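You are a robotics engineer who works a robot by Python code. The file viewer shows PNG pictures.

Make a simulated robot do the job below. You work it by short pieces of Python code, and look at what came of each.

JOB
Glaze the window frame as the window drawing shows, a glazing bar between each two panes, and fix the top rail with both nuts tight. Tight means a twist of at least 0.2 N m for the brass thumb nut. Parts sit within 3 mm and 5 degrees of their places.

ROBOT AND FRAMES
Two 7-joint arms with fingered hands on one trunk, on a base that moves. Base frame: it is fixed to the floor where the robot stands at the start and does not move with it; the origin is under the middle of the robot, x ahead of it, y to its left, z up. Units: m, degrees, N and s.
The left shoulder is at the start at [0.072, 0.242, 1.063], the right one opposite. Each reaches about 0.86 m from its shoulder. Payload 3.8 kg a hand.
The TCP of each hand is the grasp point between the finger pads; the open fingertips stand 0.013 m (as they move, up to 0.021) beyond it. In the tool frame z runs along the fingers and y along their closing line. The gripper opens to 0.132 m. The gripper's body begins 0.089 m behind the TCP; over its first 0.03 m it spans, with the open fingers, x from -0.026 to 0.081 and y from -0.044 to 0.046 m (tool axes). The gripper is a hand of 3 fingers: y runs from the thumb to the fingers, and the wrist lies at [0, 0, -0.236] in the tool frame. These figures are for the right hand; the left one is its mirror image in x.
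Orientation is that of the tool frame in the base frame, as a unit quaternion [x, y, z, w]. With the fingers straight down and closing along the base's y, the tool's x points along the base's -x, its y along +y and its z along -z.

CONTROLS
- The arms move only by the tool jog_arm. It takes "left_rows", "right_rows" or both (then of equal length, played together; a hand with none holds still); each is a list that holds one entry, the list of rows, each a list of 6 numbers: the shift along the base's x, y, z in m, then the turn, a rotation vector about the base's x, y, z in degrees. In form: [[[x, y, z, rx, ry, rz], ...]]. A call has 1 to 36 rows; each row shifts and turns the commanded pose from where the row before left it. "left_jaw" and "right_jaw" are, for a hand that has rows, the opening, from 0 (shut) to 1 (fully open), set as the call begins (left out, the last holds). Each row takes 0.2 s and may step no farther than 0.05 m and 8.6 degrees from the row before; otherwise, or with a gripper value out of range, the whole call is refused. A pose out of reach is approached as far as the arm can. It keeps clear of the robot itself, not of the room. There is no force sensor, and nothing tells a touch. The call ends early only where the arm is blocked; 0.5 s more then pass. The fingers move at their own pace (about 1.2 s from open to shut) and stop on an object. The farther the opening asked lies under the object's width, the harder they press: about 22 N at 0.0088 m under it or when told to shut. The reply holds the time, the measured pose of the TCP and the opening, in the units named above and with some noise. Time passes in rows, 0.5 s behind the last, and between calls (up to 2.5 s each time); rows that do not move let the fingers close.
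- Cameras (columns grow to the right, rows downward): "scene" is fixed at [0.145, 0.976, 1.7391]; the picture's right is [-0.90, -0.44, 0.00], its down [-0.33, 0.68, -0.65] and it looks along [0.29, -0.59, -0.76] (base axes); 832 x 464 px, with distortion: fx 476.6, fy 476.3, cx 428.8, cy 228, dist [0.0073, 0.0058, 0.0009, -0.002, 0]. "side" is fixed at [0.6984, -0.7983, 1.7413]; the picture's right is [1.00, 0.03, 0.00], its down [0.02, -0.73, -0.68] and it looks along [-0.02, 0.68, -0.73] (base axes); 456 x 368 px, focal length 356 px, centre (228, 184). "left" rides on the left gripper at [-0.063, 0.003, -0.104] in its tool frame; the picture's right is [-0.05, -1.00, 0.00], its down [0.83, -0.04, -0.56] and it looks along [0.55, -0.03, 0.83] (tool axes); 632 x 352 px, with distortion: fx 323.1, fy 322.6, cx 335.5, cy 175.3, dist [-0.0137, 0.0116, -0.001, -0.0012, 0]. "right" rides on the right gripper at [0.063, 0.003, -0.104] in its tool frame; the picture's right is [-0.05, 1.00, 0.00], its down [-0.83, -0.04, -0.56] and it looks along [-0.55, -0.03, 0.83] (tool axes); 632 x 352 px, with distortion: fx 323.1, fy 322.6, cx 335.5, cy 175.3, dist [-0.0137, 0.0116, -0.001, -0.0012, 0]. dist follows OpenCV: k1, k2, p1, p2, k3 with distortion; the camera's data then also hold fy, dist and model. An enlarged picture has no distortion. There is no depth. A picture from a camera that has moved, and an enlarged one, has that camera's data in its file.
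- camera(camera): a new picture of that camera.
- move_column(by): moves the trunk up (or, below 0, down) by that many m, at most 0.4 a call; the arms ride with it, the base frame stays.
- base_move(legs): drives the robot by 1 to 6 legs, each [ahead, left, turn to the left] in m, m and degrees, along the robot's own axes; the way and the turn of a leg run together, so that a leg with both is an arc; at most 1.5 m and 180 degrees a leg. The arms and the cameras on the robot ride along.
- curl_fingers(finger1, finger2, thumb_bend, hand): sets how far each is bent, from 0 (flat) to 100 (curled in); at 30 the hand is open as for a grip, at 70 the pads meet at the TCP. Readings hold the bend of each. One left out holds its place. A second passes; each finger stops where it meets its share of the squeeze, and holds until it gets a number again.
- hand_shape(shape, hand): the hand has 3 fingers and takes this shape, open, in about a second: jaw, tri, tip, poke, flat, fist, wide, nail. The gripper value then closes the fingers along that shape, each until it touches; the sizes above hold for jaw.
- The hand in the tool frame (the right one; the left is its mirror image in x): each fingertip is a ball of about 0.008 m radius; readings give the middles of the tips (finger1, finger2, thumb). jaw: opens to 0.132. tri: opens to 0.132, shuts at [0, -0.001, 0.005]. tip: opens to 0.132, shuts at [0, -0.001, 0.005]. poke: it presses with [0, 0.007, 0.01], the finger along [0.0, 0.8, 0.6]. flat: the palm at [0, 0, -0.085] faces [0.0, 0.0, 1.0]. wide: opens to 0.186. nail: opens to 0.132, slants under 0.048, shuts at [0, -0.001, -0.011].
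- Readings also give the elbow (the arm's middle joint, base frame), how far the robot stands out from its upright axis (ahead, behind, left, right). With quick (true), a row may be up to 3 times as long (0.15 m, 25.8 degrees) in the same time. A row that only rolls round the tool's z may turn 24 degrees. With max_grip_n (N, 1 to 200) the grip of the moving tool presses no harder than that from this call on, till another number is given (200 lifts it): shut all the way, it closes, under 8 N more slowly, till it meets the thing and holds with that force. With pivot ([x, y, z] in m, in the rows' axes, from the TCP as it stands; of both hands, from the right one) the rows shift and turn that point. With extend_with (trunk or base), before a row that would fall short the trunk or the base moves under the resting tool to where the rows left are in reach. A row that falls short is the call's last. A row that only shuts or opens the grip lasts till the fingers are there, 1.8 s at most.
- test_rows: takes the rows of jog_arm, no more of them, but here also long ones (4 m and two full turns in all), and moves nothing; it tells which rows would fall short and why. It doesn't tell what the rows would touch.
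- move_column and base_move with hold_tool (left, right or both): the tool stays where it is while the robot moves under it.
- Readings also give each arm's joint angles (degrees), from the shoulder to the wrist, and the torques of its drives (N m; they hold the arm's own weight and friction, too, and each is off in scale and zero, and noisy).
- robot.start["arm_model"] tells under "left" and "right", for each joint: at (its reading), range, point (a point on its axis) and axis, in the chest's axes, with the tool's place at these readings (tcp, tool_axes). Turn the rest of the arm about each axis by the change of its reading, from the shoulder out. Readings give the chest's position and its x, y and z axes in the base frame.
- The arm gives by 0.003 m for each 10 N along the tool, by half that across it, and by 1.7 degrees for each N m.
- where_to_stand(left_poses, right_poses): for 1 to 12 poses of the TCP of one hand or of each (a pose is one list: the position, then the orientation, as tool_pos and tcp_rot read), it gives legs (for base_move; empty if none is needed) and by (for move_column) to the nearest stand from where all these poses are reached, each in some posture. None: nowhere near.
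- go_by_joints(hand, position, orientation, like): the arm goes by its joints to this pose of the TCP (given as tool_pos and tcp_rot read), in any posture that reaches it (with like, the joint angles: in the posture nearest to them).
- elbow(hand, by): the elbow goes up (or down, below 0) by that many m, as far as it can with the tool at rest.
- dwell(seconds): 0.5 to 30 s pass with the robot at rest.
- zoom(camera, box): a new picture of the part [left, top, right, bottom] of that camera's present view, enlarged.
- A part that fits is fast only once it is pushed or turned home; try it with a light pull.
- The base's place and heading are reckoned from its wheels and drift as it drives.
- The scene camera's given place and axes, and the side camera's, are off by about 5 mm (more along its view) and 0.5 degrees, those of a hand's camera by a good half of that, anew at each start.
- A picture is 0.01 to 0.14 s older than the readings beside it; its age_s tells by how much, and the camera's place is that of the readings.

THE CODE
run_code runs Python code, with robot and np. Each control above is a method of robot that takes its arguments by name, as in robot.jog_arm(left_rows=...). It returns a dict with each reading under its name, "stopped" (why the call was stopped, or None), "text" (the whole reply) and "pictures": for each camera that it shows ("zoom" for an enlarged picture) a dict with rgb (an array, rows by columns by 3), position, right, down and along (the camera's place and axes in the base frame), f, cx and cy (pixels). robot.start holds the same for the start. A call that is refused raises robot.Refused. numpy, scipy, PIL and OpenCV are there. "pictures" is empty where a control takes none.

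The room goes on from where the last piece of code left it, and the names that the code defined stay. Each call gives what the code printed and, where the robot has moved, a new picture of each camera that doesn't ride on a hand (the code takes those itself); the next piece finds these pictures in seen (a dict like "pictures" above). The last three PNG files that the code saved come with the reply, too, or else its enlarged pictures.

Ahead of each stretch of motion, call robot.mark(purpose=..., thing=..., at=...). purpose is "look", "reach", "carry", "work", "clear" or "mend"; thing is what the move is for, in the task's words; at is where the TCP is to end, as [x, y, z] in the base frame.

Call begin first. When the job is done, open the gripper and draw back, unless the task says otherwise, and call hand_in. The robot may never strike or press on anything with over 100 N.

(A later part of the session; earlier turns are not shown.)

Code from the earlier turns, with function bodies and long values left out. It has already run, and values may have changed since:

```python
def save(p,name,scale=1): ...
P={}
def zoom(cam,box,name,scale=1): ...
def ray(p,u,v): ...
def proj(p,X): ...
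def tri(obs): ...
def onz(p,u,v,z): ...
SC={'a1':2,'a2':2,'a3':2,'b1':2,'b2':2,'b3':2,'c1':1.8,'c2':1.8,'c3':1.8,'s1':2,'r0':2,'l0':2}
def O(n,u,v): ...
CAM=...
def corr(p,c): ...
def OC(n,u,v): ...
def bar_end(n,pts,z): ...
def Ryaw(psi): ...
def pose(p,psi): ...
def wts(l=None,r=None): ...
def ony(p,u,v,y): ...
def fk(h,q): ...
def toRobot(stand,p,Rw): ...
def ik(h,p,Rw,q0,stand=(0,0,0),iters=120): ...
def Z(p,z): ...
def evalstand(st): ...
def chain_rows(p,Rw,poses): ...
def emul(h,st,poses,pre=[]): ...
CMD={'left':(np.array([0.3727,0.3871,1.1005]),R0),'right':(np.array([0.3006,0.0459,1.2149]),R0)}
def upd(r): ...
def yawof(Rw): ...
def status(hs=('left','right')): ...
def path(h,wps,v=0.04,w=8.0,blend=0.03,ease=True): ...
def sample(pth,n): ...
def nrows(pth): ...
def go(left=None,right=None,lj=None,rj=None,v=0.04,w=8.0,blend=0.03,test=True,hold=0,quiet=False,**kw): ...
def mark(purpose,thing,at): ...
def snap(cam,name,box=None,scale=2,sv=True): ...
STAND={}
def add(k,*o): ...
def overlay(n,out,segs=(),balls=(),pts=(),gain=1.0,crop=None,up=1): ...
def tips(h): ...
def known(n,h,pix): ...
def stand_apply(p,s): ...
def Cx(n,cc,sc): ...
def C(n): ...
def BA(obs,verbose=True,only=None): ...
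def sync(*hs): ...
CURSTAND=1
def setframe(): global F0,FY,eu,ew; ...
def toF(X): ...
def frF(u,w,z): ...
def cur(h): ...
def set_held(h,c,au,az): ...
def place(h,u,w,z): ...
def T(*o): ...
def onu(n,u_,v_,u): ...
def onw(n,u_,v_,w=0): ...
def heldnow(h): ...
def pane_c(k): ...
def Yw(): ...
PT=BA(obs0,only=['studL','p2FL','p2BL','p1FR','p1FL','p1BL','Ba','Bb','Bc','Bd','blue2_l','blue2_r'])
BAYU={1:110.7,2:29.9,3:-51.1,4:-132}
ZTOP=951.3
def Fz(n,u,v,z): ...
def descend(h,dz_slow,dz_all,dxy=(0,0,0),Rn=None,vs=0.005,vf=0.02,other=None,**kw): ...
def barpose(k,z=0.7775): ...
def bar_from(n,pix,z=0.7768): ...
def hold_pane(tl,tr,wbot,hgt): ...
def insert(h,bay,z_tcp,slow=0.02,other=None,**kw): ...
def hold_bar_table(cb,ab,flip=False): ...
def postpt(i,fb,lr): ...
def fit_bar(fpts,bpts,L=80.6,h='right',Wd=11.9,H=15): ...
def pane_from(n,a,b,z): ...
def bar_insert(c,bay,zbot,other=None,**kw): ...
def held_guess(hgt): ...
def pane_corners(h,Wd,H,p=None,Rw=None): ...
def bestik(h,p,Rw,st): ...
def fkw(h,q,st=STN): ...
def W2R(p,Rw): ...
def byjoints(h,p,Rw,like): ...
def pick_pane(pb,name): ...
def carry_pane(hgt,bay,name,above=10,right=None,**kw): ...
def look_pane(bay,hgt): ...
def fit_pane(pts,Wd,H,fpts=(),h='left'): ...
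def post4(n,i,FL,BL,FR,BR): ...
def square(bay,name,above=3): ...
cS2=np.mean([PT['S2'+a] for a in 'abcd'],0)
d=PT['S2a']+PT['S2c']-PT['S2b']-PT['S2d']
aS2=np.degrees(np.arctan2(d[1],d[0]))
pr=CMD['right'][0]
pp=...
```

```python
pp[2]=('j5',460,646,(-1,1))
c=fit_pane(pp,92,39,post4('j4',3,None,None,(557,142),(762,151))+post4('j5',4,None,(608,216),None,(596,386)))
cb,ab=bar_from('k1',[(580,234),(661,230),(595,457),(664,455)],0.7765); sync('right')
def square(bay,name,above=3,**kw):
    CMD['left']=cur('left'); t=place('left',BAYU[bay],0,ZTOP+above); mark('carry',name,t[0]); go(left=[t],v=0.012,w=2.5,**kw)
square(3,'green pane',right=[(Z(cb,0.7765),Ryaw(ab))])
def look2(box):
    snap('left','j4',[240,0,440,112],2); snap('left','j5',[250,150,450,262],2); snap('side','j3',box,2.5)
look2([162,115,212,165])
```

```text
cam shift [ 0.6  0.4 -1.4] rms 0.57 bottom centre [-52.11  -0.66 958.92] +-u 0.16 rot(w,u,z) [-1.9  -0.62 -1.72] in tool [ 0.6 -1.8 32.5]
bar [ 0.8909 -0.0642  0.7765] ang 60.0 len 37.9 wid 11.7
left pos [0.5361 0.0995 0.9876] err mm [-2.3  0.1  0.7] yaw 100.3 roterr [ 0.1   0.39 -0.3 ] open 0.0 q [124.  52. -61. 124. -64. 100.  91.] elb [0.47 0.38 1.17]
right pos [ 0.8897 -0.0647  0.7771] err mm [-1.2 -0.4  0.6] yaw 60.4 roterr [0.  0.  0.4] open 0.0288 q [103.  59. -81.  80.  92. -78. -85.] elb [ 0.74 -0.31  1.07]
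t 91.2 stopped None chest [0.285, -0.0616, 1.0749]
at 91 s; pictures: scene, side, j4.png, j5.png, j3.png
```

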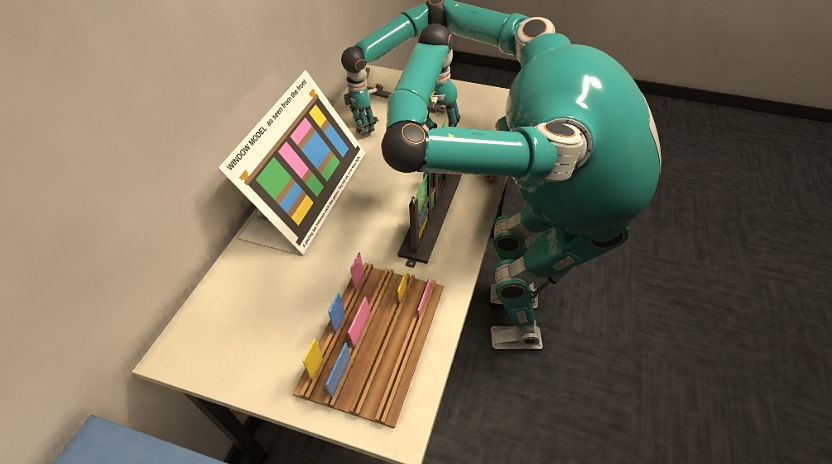

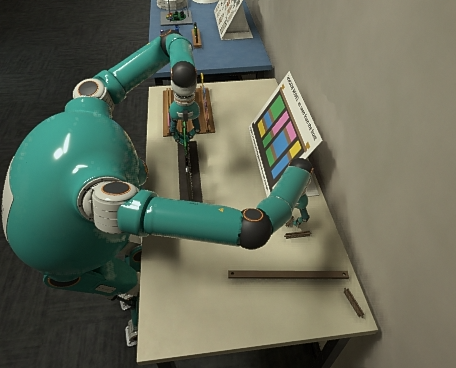

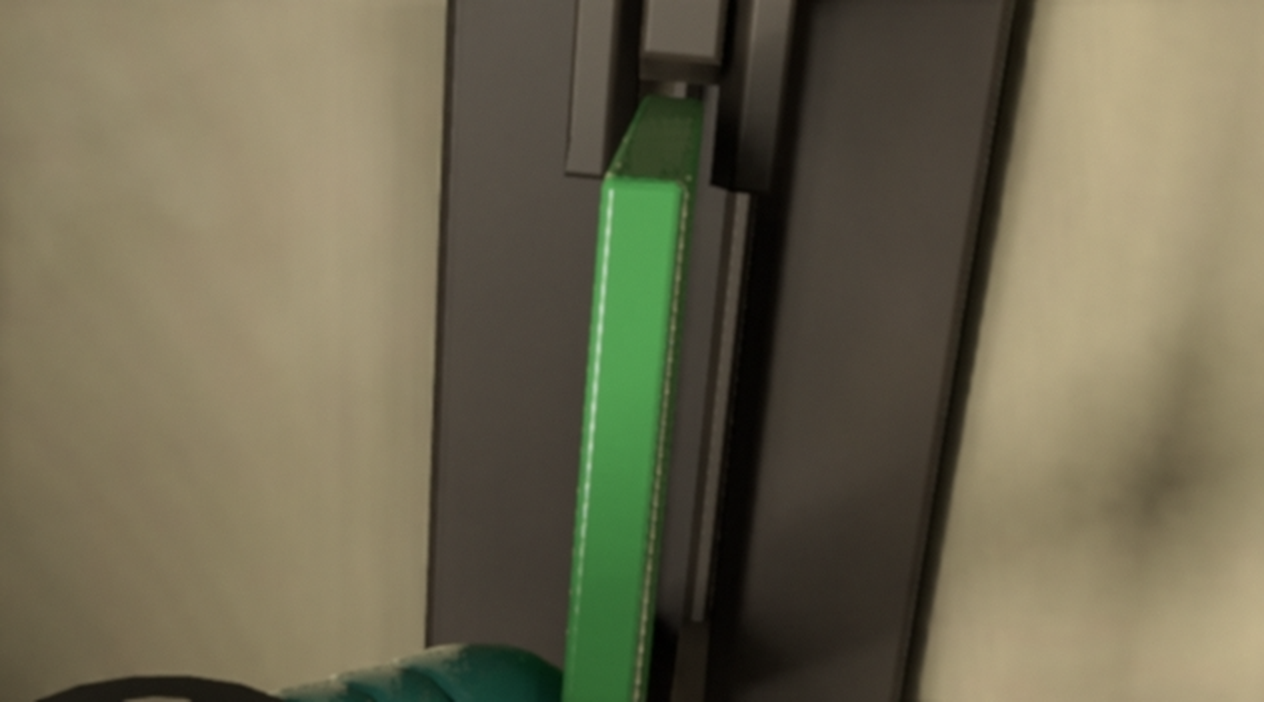

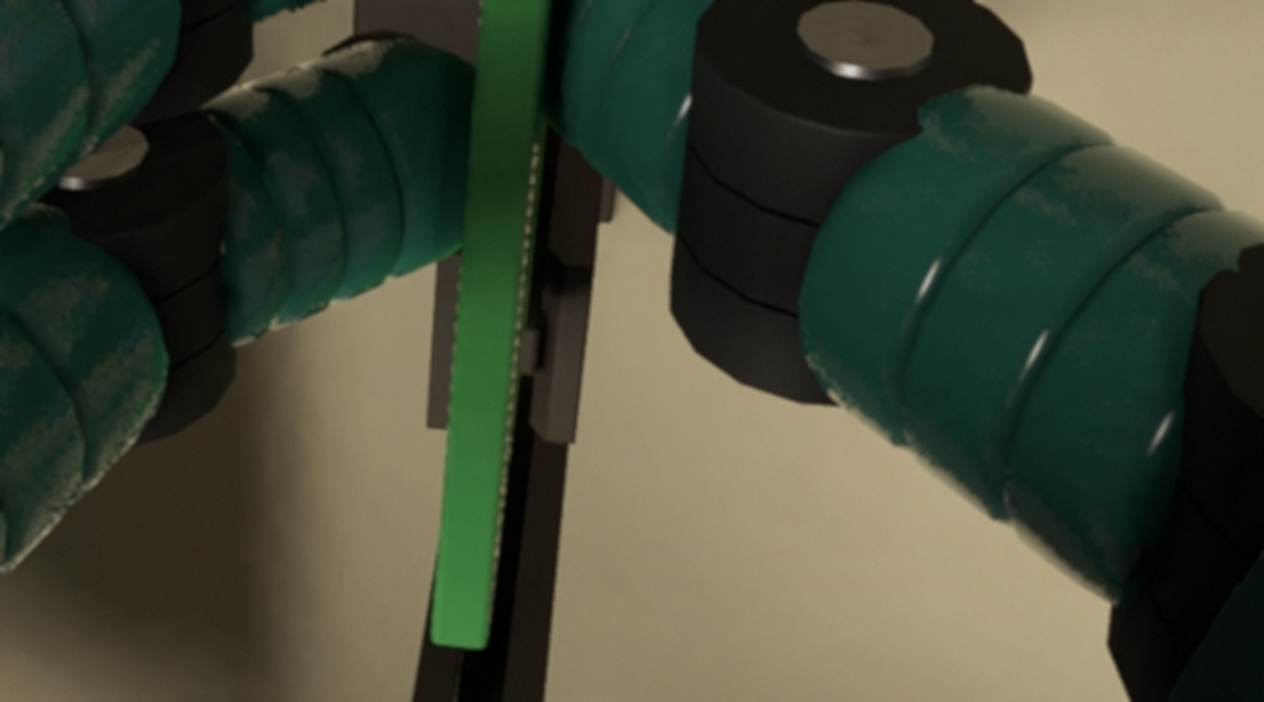

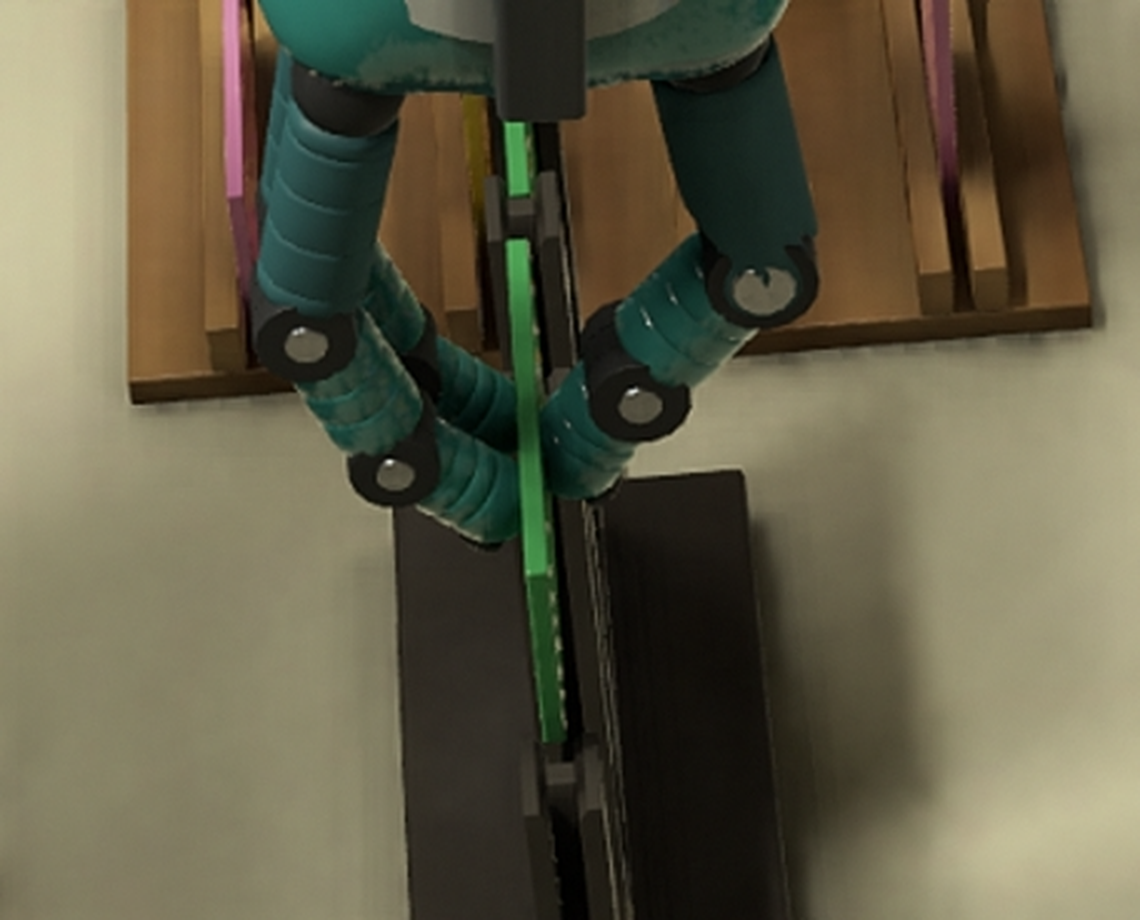

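```python
pp=[('j4',673,98,(1,0)),('j4',644,179,(1,1)),('j5',459,647,(-1,1)),('j3',517,240,(1,1)),('j3',537,573,(-1,1)),('j3',552,741,(-1,0))]
c=fit_pane(pp,92,39,post4('j4',3,None,None,(566,174),(770,191))+post4('j5',4,None,(589,270),(428,427),(575,442)))
def pane_end(n,u,v):
    """row where the pane's colour ends, near (u,v) in picture n"""
    a=np.asarray(P[n]['rgb']).astype(float); s=SC[n]; x=int(round(u/s)); y=int(round(v/s))
    col=a[:,x-3:x+4].mean(1); ref=col[y-12:y-5].mean(0); ch=lambda c:c/np.maximum(c.sum(-1,keepdims=True),1)
    d=np.abs(ch(col)-ch(ref)).sum(-1)+np.abs(col.sum(-1)/ref.sum()-1)*0.3
    for yy in range(y-8,len(col)):
        if d[yy]>0.22: return yy*s
    return len(col)*s
def enter(bay,name,z_tcp,uv,box=[250,150,450,262],first=0.015,other=None,**kw):
    e0=pane_end('j5',*uv); mark('carry',name,Z(CMD['left'][0],z_tcp))
    CMD['left']=cur('left'); zb=heldnow('left')[0][2]*1000
    p,Rn=place('left',BAYU[bay],0,zb); d=p-CMD['left'][0]; print('corr',toF(p)-toF(CMD['left'][0]))
    descend('left',first,first,dxy=d,Rn=Rn,vs=0.005)
    snap('left','j5',box,2); e1=pane_end('j5',*uv); print('pane end',e0,e1)
    if abs(e1-e0)>10: print('SHIFTED, stopping'); return False
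    go(left=[(Z(CMD['left'][0],z_tcp),CMD['left'][1])],right=other,v=0.018,**kw); return True
ok=enter(3,'green pane',0.880,(459,647))
snap('side','j3',[162,125,212,175],2.5); snap('right','k1',[170,0,510,240],2)
```

```text
cam shift [ 0.4  0.3 -0.9] rms 0.63 bottom centre [-50.49  -0.45 955.04] +-u 0.16 rot(w,u,z) [ 0.11  0.59 -0.37] in tool [ 0.6 -3.8 32.4]
corr [-0.5553  0.1212 -0.0148]
left pos [0.5377 0.0991 0.9745] err mm [1.4 0.1 1.9] yaw 100.9 roterr [-0.29 -0.18  0.28] open 0.0 q [122.  52. -62. 125. -66.  99.  92.] elb [0.47 0.38 1.16]
t 92.3 stopped None chest [0.285, -0.0616, 1.0749]
[13.55, 4.21, 5.59, -0.83, -0.03, -0.08, -0.21]
pane end 648 648
left pos [0.5387 0.0981 0.8813] err mm [ 2.4 -0.9  1.3] yaw 100.7 roterr [-0.21 -0.25  0.12] open 0.0 q [112.  50. -69. 130. -80.  93.  94.] elb [0.48 0.39 1.11]
t 94.1 stopped None chest [0.285, -0.0616, 1.0749]
at 94 s; pictures: scene, side, j5.png, j3.png, k1.png
```

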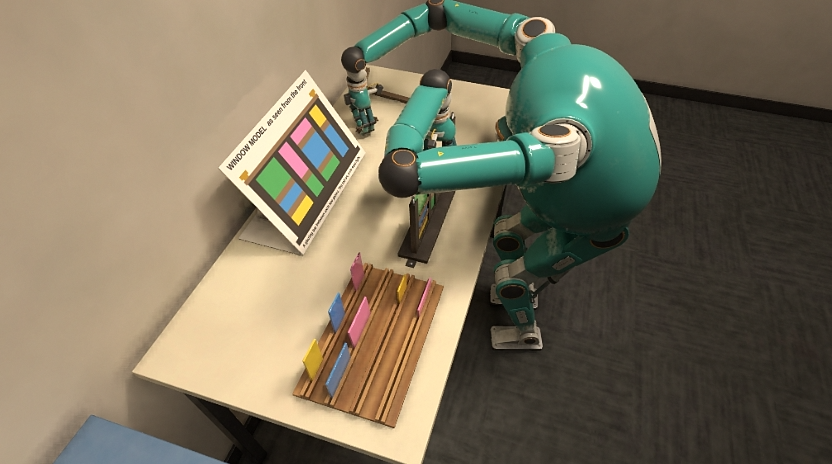

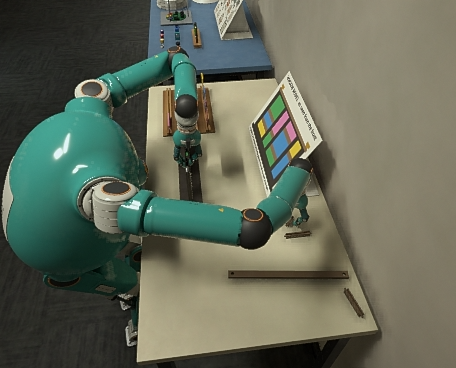

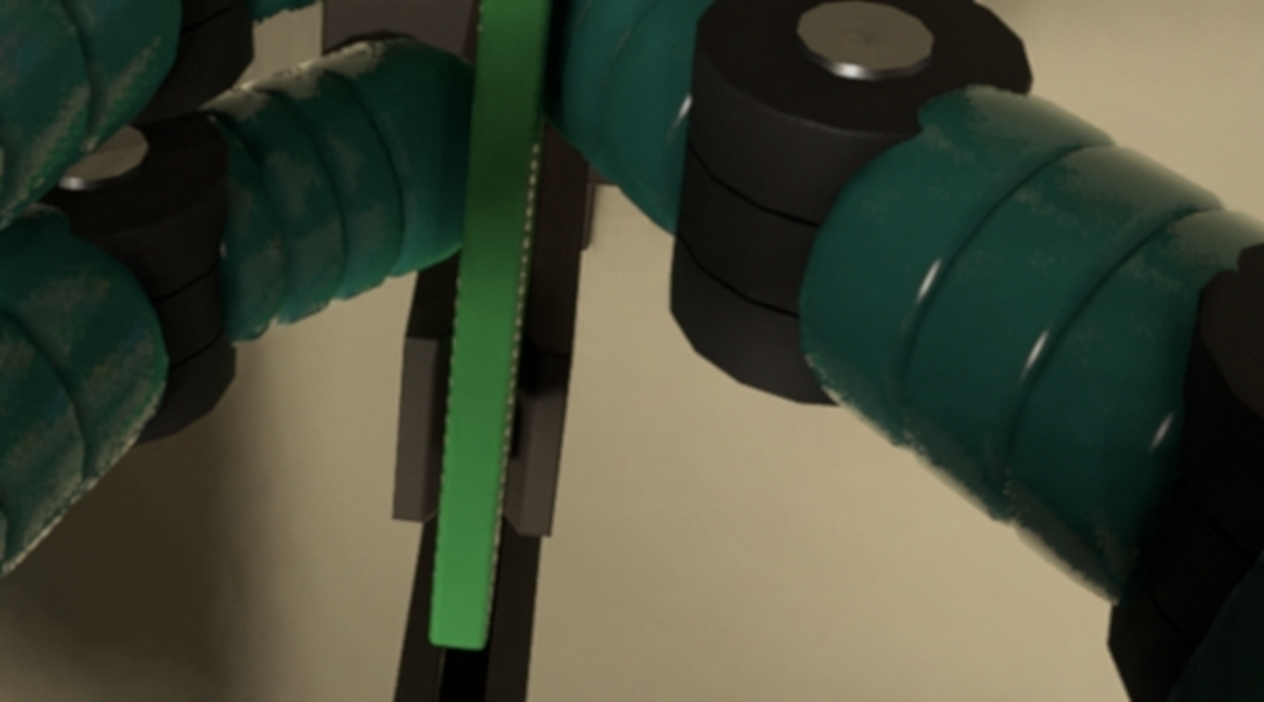

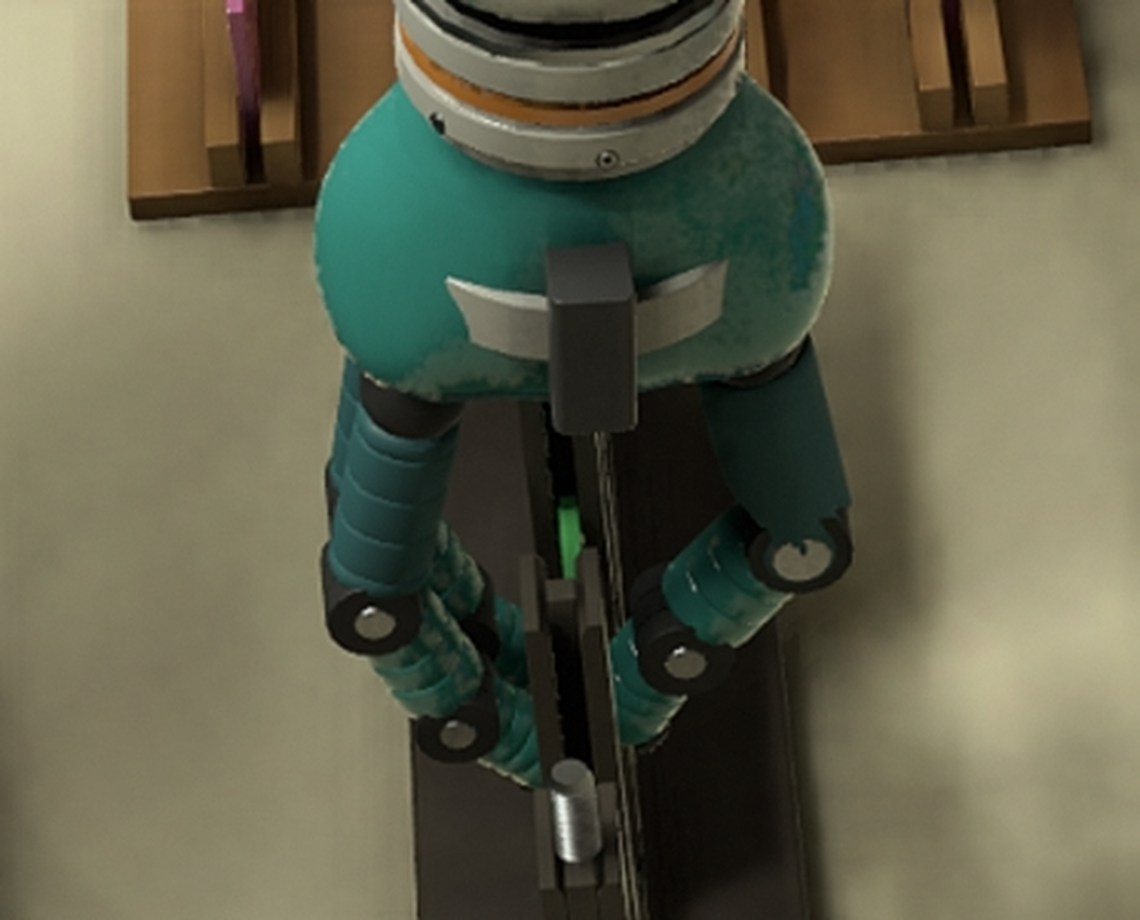

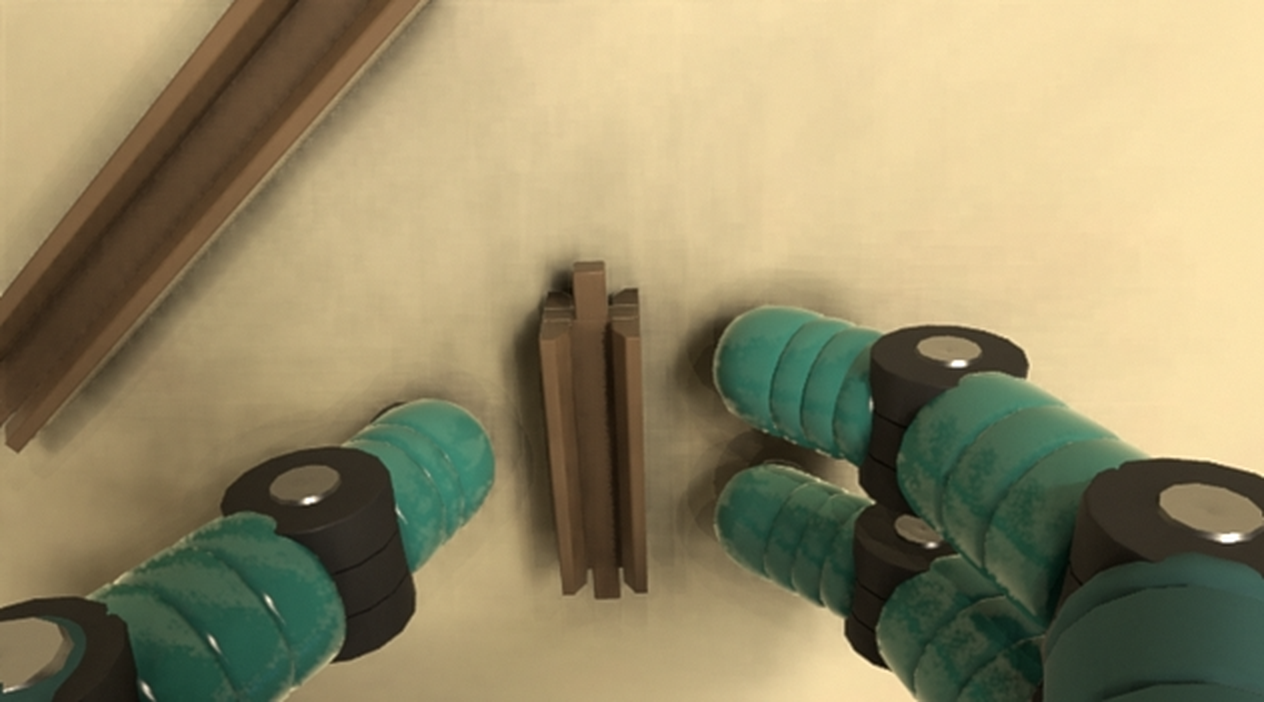

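```python
mark('clear','green pane',CMD['left'][0])
go(left=[],right=[(CMD['right'][0]+[0.0008,-0.0005,-0.0003],CMD['right'][1])],lj=0.16,rj=0,max_grip_n=14,hold=2,quiet=True)
snap('right','k1',[170,0,510,240],2)
def to_pane(k,name,right=None):
    pl=CMD['left'][0]; pb=pane_c(k); mark('reach',name,Z(pb,pb[2]+0.03))
    go(left=[(Z(pl,1.005),Yw()),(frF(215,toF(pb)[1]*0.25,1005),Yw()),(Z(pb,max(pb[2]+0.08,0.92)),Yw()),(Z(pb,pb[2]+0.03),Yw())],right=right,blend=0.022)
    snap('left','k6',[170,0,520,280],2)
to_pane('blue4','blue pane')
snap('scene','k2',[400,140,480,220],1.8)
```

```text
left pos [0.5631 0.5788 0.9011] err mm [ 2.4 -0.8  1.8] yaw 98.8 roterr [-0.22 -0.26  0.13] open 0.0213 q [ 93.  91. -61.  77. -82.  93.  -3.] elb [0.27 0.49 1.12]
t 100.0 stopped None chest [0.2868, -0.0617, 1.0728]
at 100 s; pictures: scene, side, k1.png, k6.png, k2.png
```

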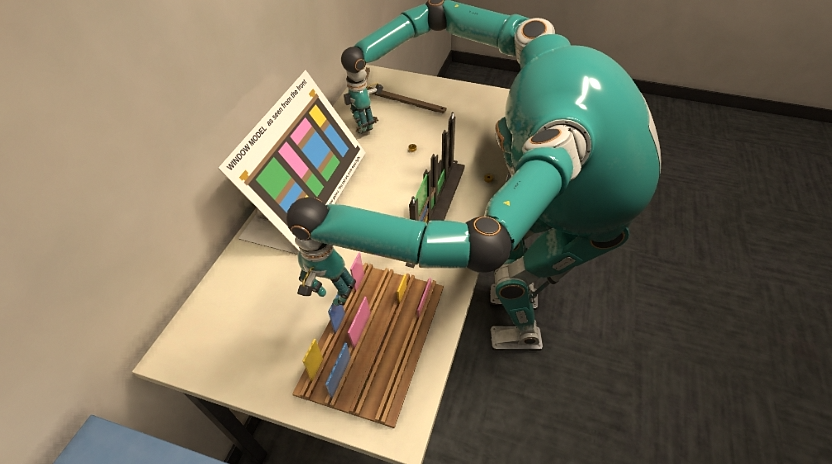

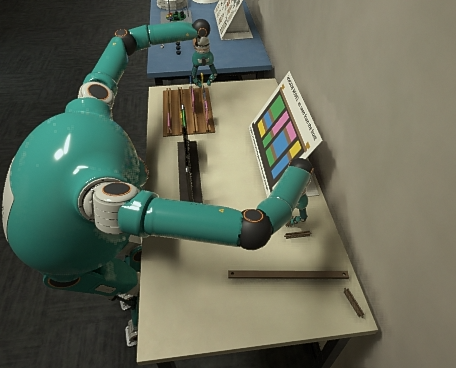

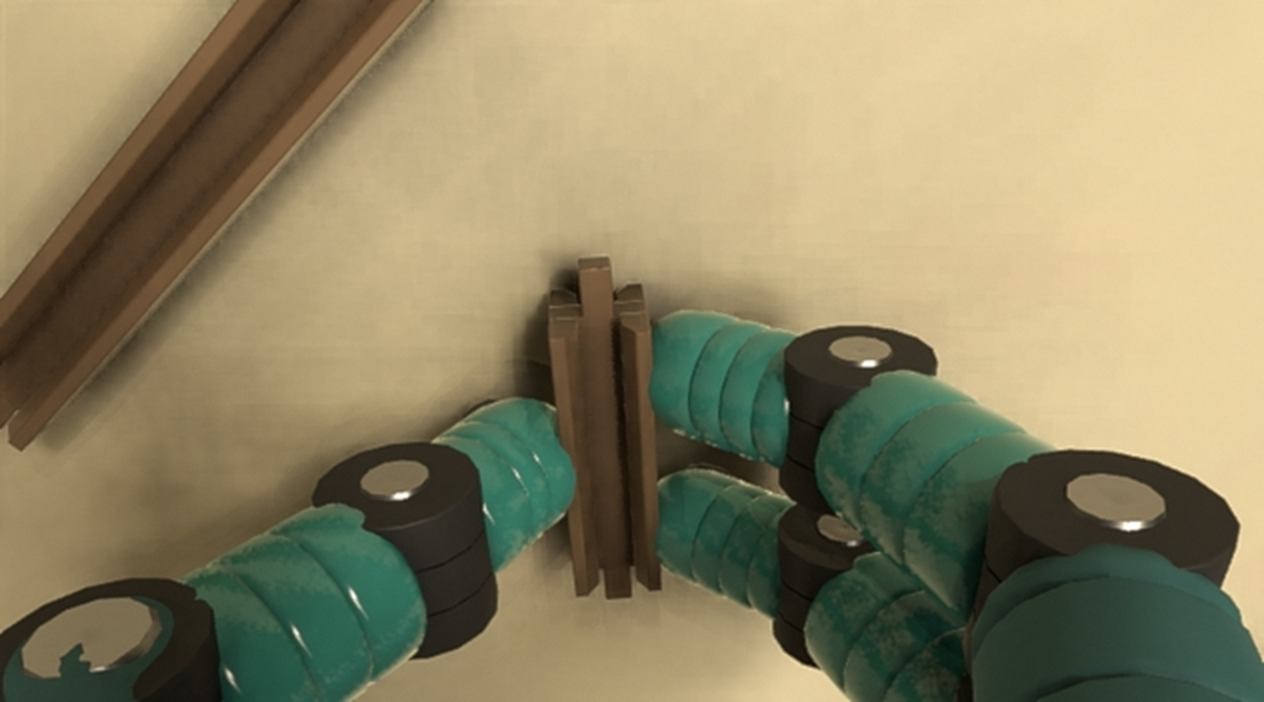

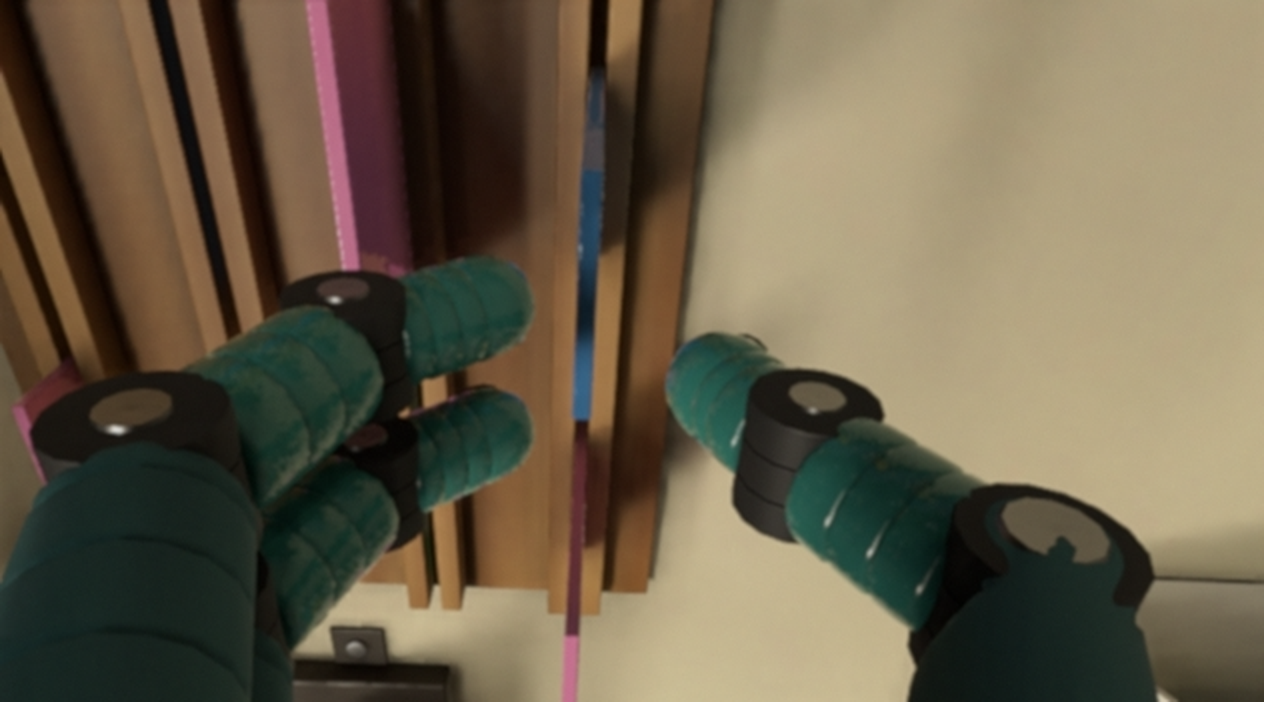

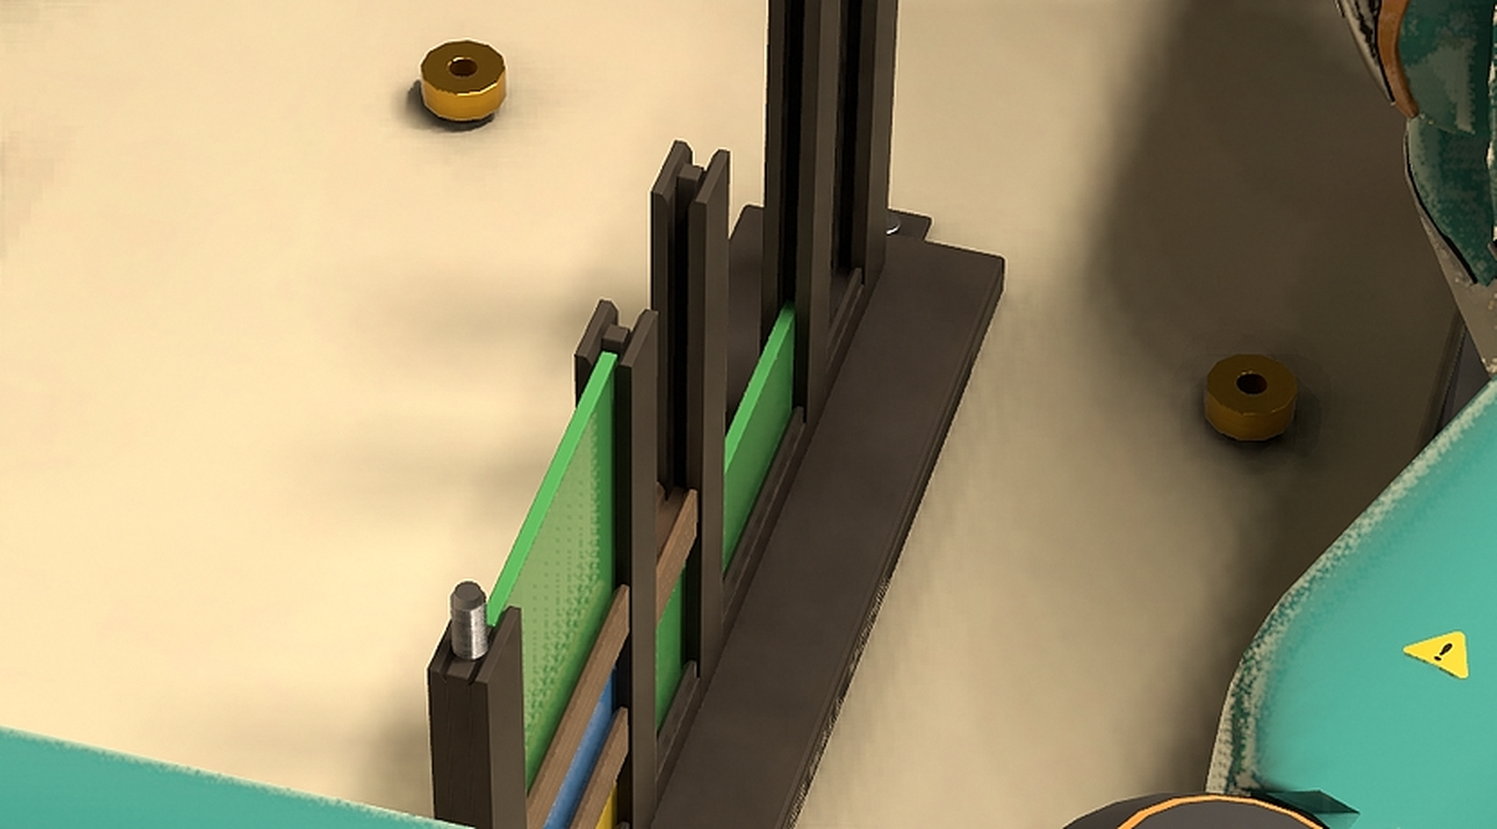

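```python
import inspect
pb,ap=pane_from('k6',(592,171),(582,420),0.8692); print(pb,ap)
print(cur('left'),cur('right'))
```

```text
pane [0.5619 0.5788 0.8692] len 50.7 ang 98.9
[0.5619 0.5788 0.8692] 98.89307962748411
(array([0.5631, 0.5788, 0.9011]), Rotation.from_matrix(array([[ 0.1529, -0.9882,  0.0046],
                            [-0.9882, -0.1529, -0.0039],
                            [ 0.0046, -0.0039, -1.    ]]))) (array([ 0.8907, -0.0647,  0.7763]), Rotation.from_matrix(array([[-0.4941, -0.8694,  0.    ],
                            [-0.8694,  0.4941,  0.    ],
                            [-0.    ,  0.    , -1.    ]])))
at 100 s; pictures: none, as the robot has not moved
```

```python
cb,ab=bar_from('k1',[(549,336),(650,330),(576,596),(661,589)],0.776); hold_bar_table(cb,ab)
pick_pane(pb,'blue pane'); carry_pane(100,4,'blue pane')
sc=proj(C('j3'),np.array([frF(-132,0,1000)]))
p=robot.camera(camera='side')['pictures']['side']; P['sf']=p;CAM['sf']='side';SC['sf']=1;STAND['sf']=CURSTAND
uv=proj(C('sf'),np.array([frF(-132,0,951),frF(-132,0,1060)])); print(uv)
```

```text
bar [ 0.8911 -0.0638  0.776 ] ang 60.9 len 38.7 wid 11.8
held: at [-266.1  324.5  761. ] rot(w,u,z) [  0.     0.   -37.78] in tool mm [-1.   0.1 15.3]
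left pos [0.5622 0.5791 0.8608] err mm [ 0.4  0.4 -0.4] yaw 98.8 roterr [-0.22 -0.26  0.13] open 0.0 q [ 88.  91. -62.  79. -82.  87.  -3.] elb [0.27 0.49 1.11]
t 102.6 stopped None chest [0.2868, -0.0617, 1.0728]
left pos [0.5503 0.0201 1.0518] err mm [ 0.1  0.1 -1.5] yaw 98.9 roterr [ 0.04 -0.16  0.21] open 0.0 q [140.  42. -66. 111. -56.  96.  91.] elb [0.49 0.31 1.24]
t 106.8 stopped None chest [0.286, -0.0628, 1.0736]
[[186.9452 163.6264]
 [183.8843 137.0899]]
at 107 s; pictures: scene, side
```

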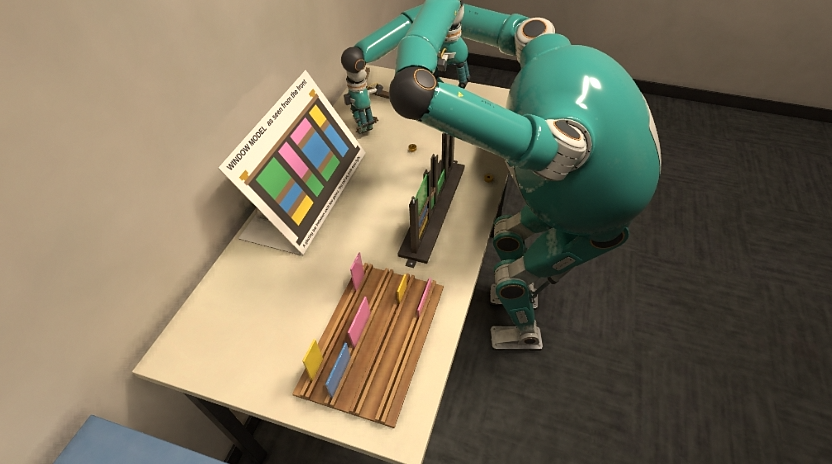

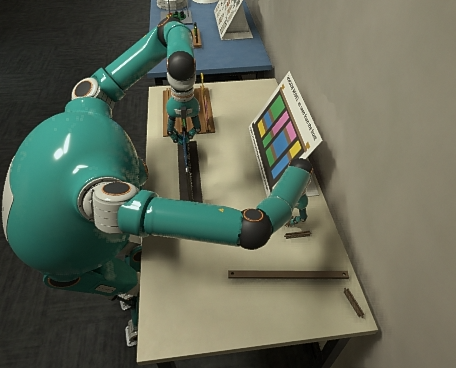

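```python
look2([155,120,225,190])
snap('left','j6',None,1.5)
```

```text
at 107 s; pictures: j5.png, j3.png, j6.png
```

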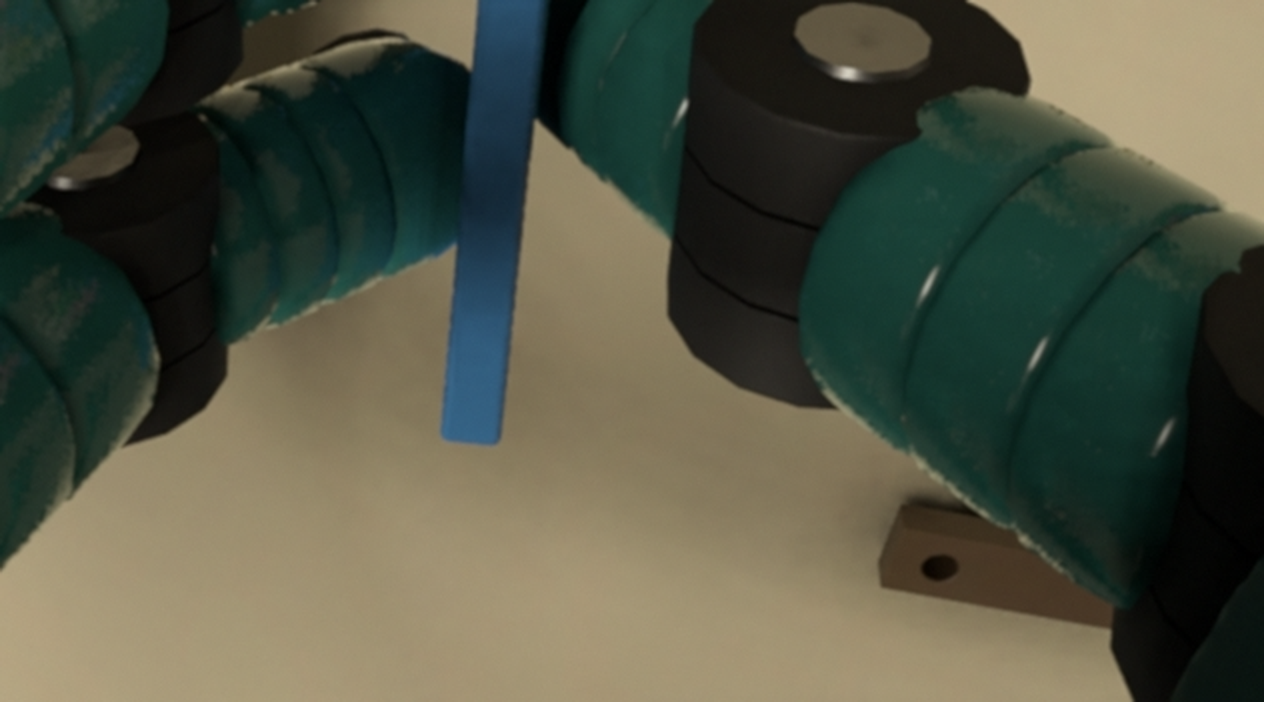

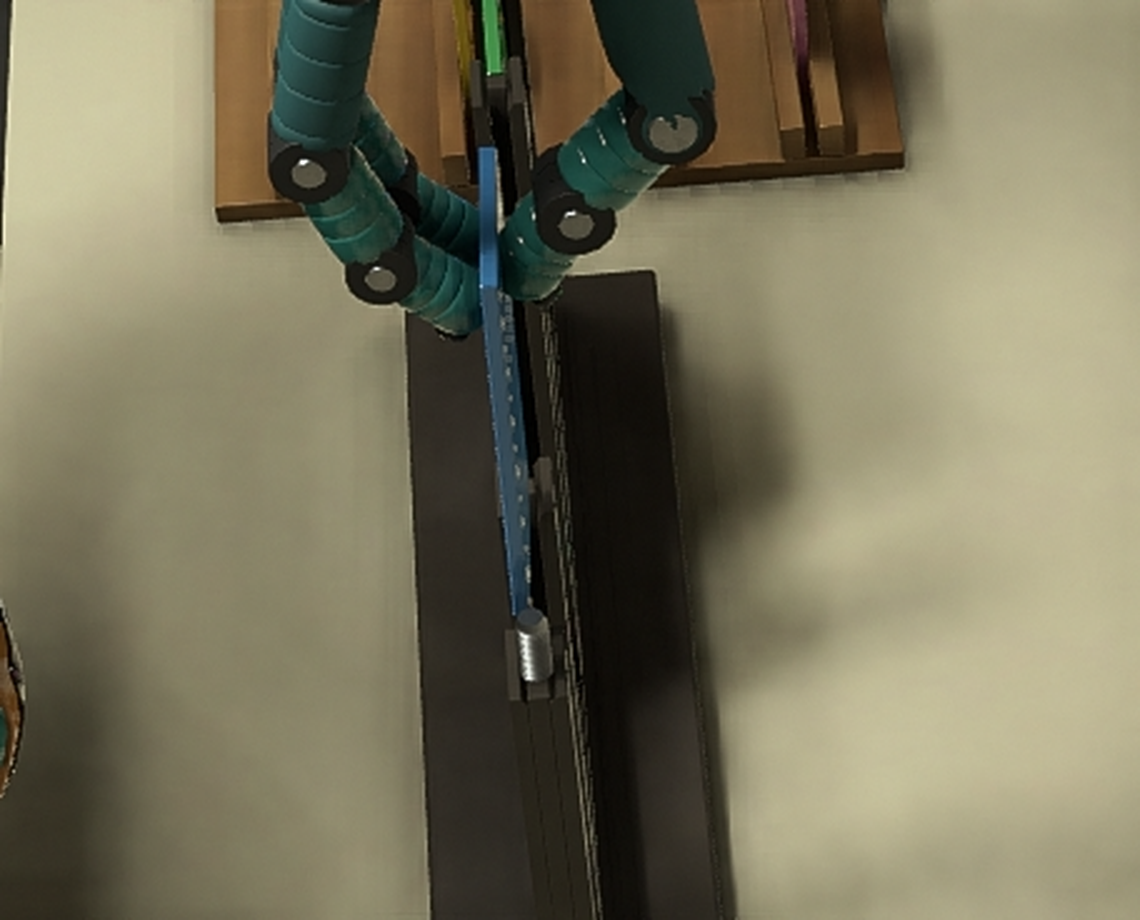

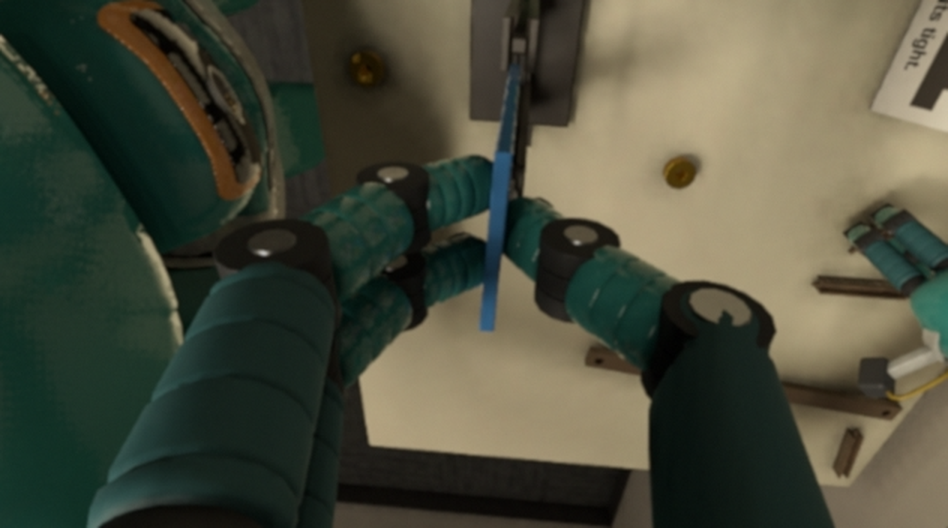

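View /tmp/j4.png

```text
The path /tmp/j4.png does not exist. Please provide a valid path.
```

```python
import os; print(os.getcwd())
save(P['j4'],'j4.png',2)
c,Ro=heldnow('left')
def pane_segs(Wd,H,h='left'):
    c,Ro=heldnow(h); f=lambda a,b:c+Ro.apply(np.array([0,a*Wd/2,b*H])/1000)
    return [(f(1,0),f(-1,0)),(f(1,1),f(-1,1)),(f(1,0),f(1,1)),(f(-1,0),f(-1,1))]
def post_segs(i):
    q=[postpt(i,*k) for k in('FL','FR','BR','BL')]; return [(q[j],q[(j+1)%4],(0,255,0)) for j in range(4)]
overlay('j4','o4.png',pane_segs(50,100)+post_segs(4)+post_segs(5),gain=1.5)
overlay('j3','o3.png',pane_segs(50,100)+post_segs(4)+post_segs(5),gain=1.3)
```

```text
/workdir/runs/start0
at 107 s; pictures: j4.png, o4.png, o3.png
```

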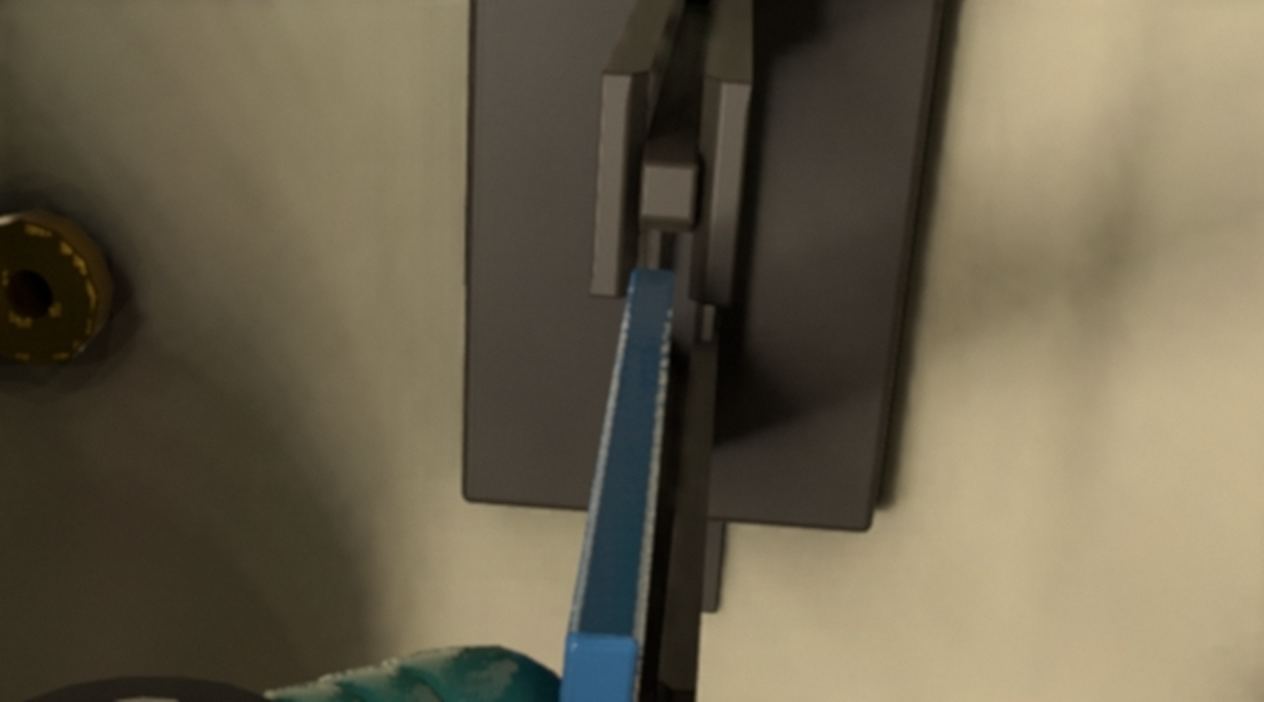

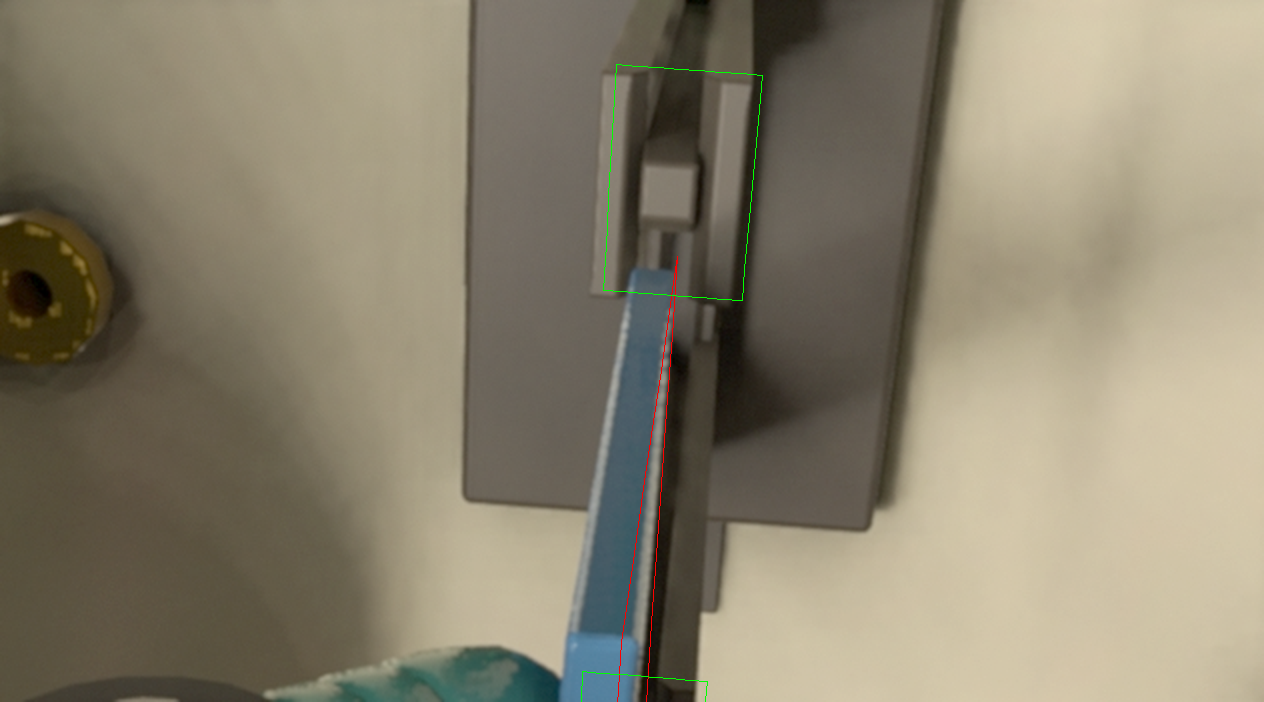

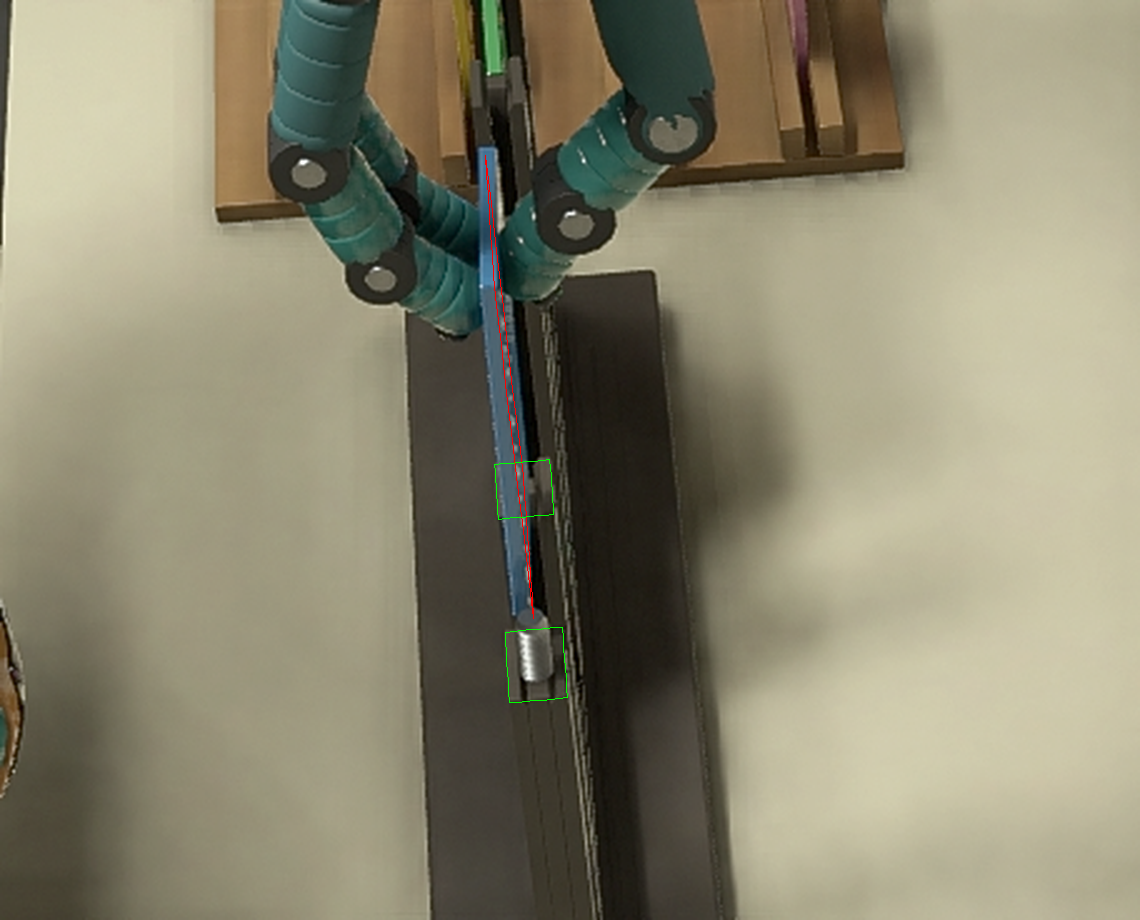

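```python
c=fit_pane([('j4',652,270,(1,0)),('j4',602,634,(1,1)),('j5',470,442,(-1,1)),('j3',487,148,(1,1)),('j3',490,288,(-1,1)),('j3',521,615,(-1,0))],50,100,post4('j4',4,(603,71),(750,82),(591,295),(729,305)))
```

```text
cam shift [ 1.5  0.1 -0.6] rms 0.48 bottom centre [-132.38   -1.55  961.39] +-u 0.19 rot(w,u,z) [-0.93  0.74 -1.71] in tool [ 0.5 -3.5 90.4]
at 107 s; pictures: none, as the robot has not moved
```

```python
square(4,'blue pane'); look2([155,120,225,190])
```

```text
left pos [0.5509 0.0194 1.0456] err mm [0.1 0.3 0.9] yaw 100.4 roterr [-0.2  -0.08 -0.19] open 0.0 q [140.  42. -67. 112. -57.  96.  93.] elb [0.49 0.31 1.24]
t 107.4 stopped None chest [0.2861, -0.0633, 1.0736]
at 107 s; pictures: scene, side, j4.png, j5.png, j3.png
```

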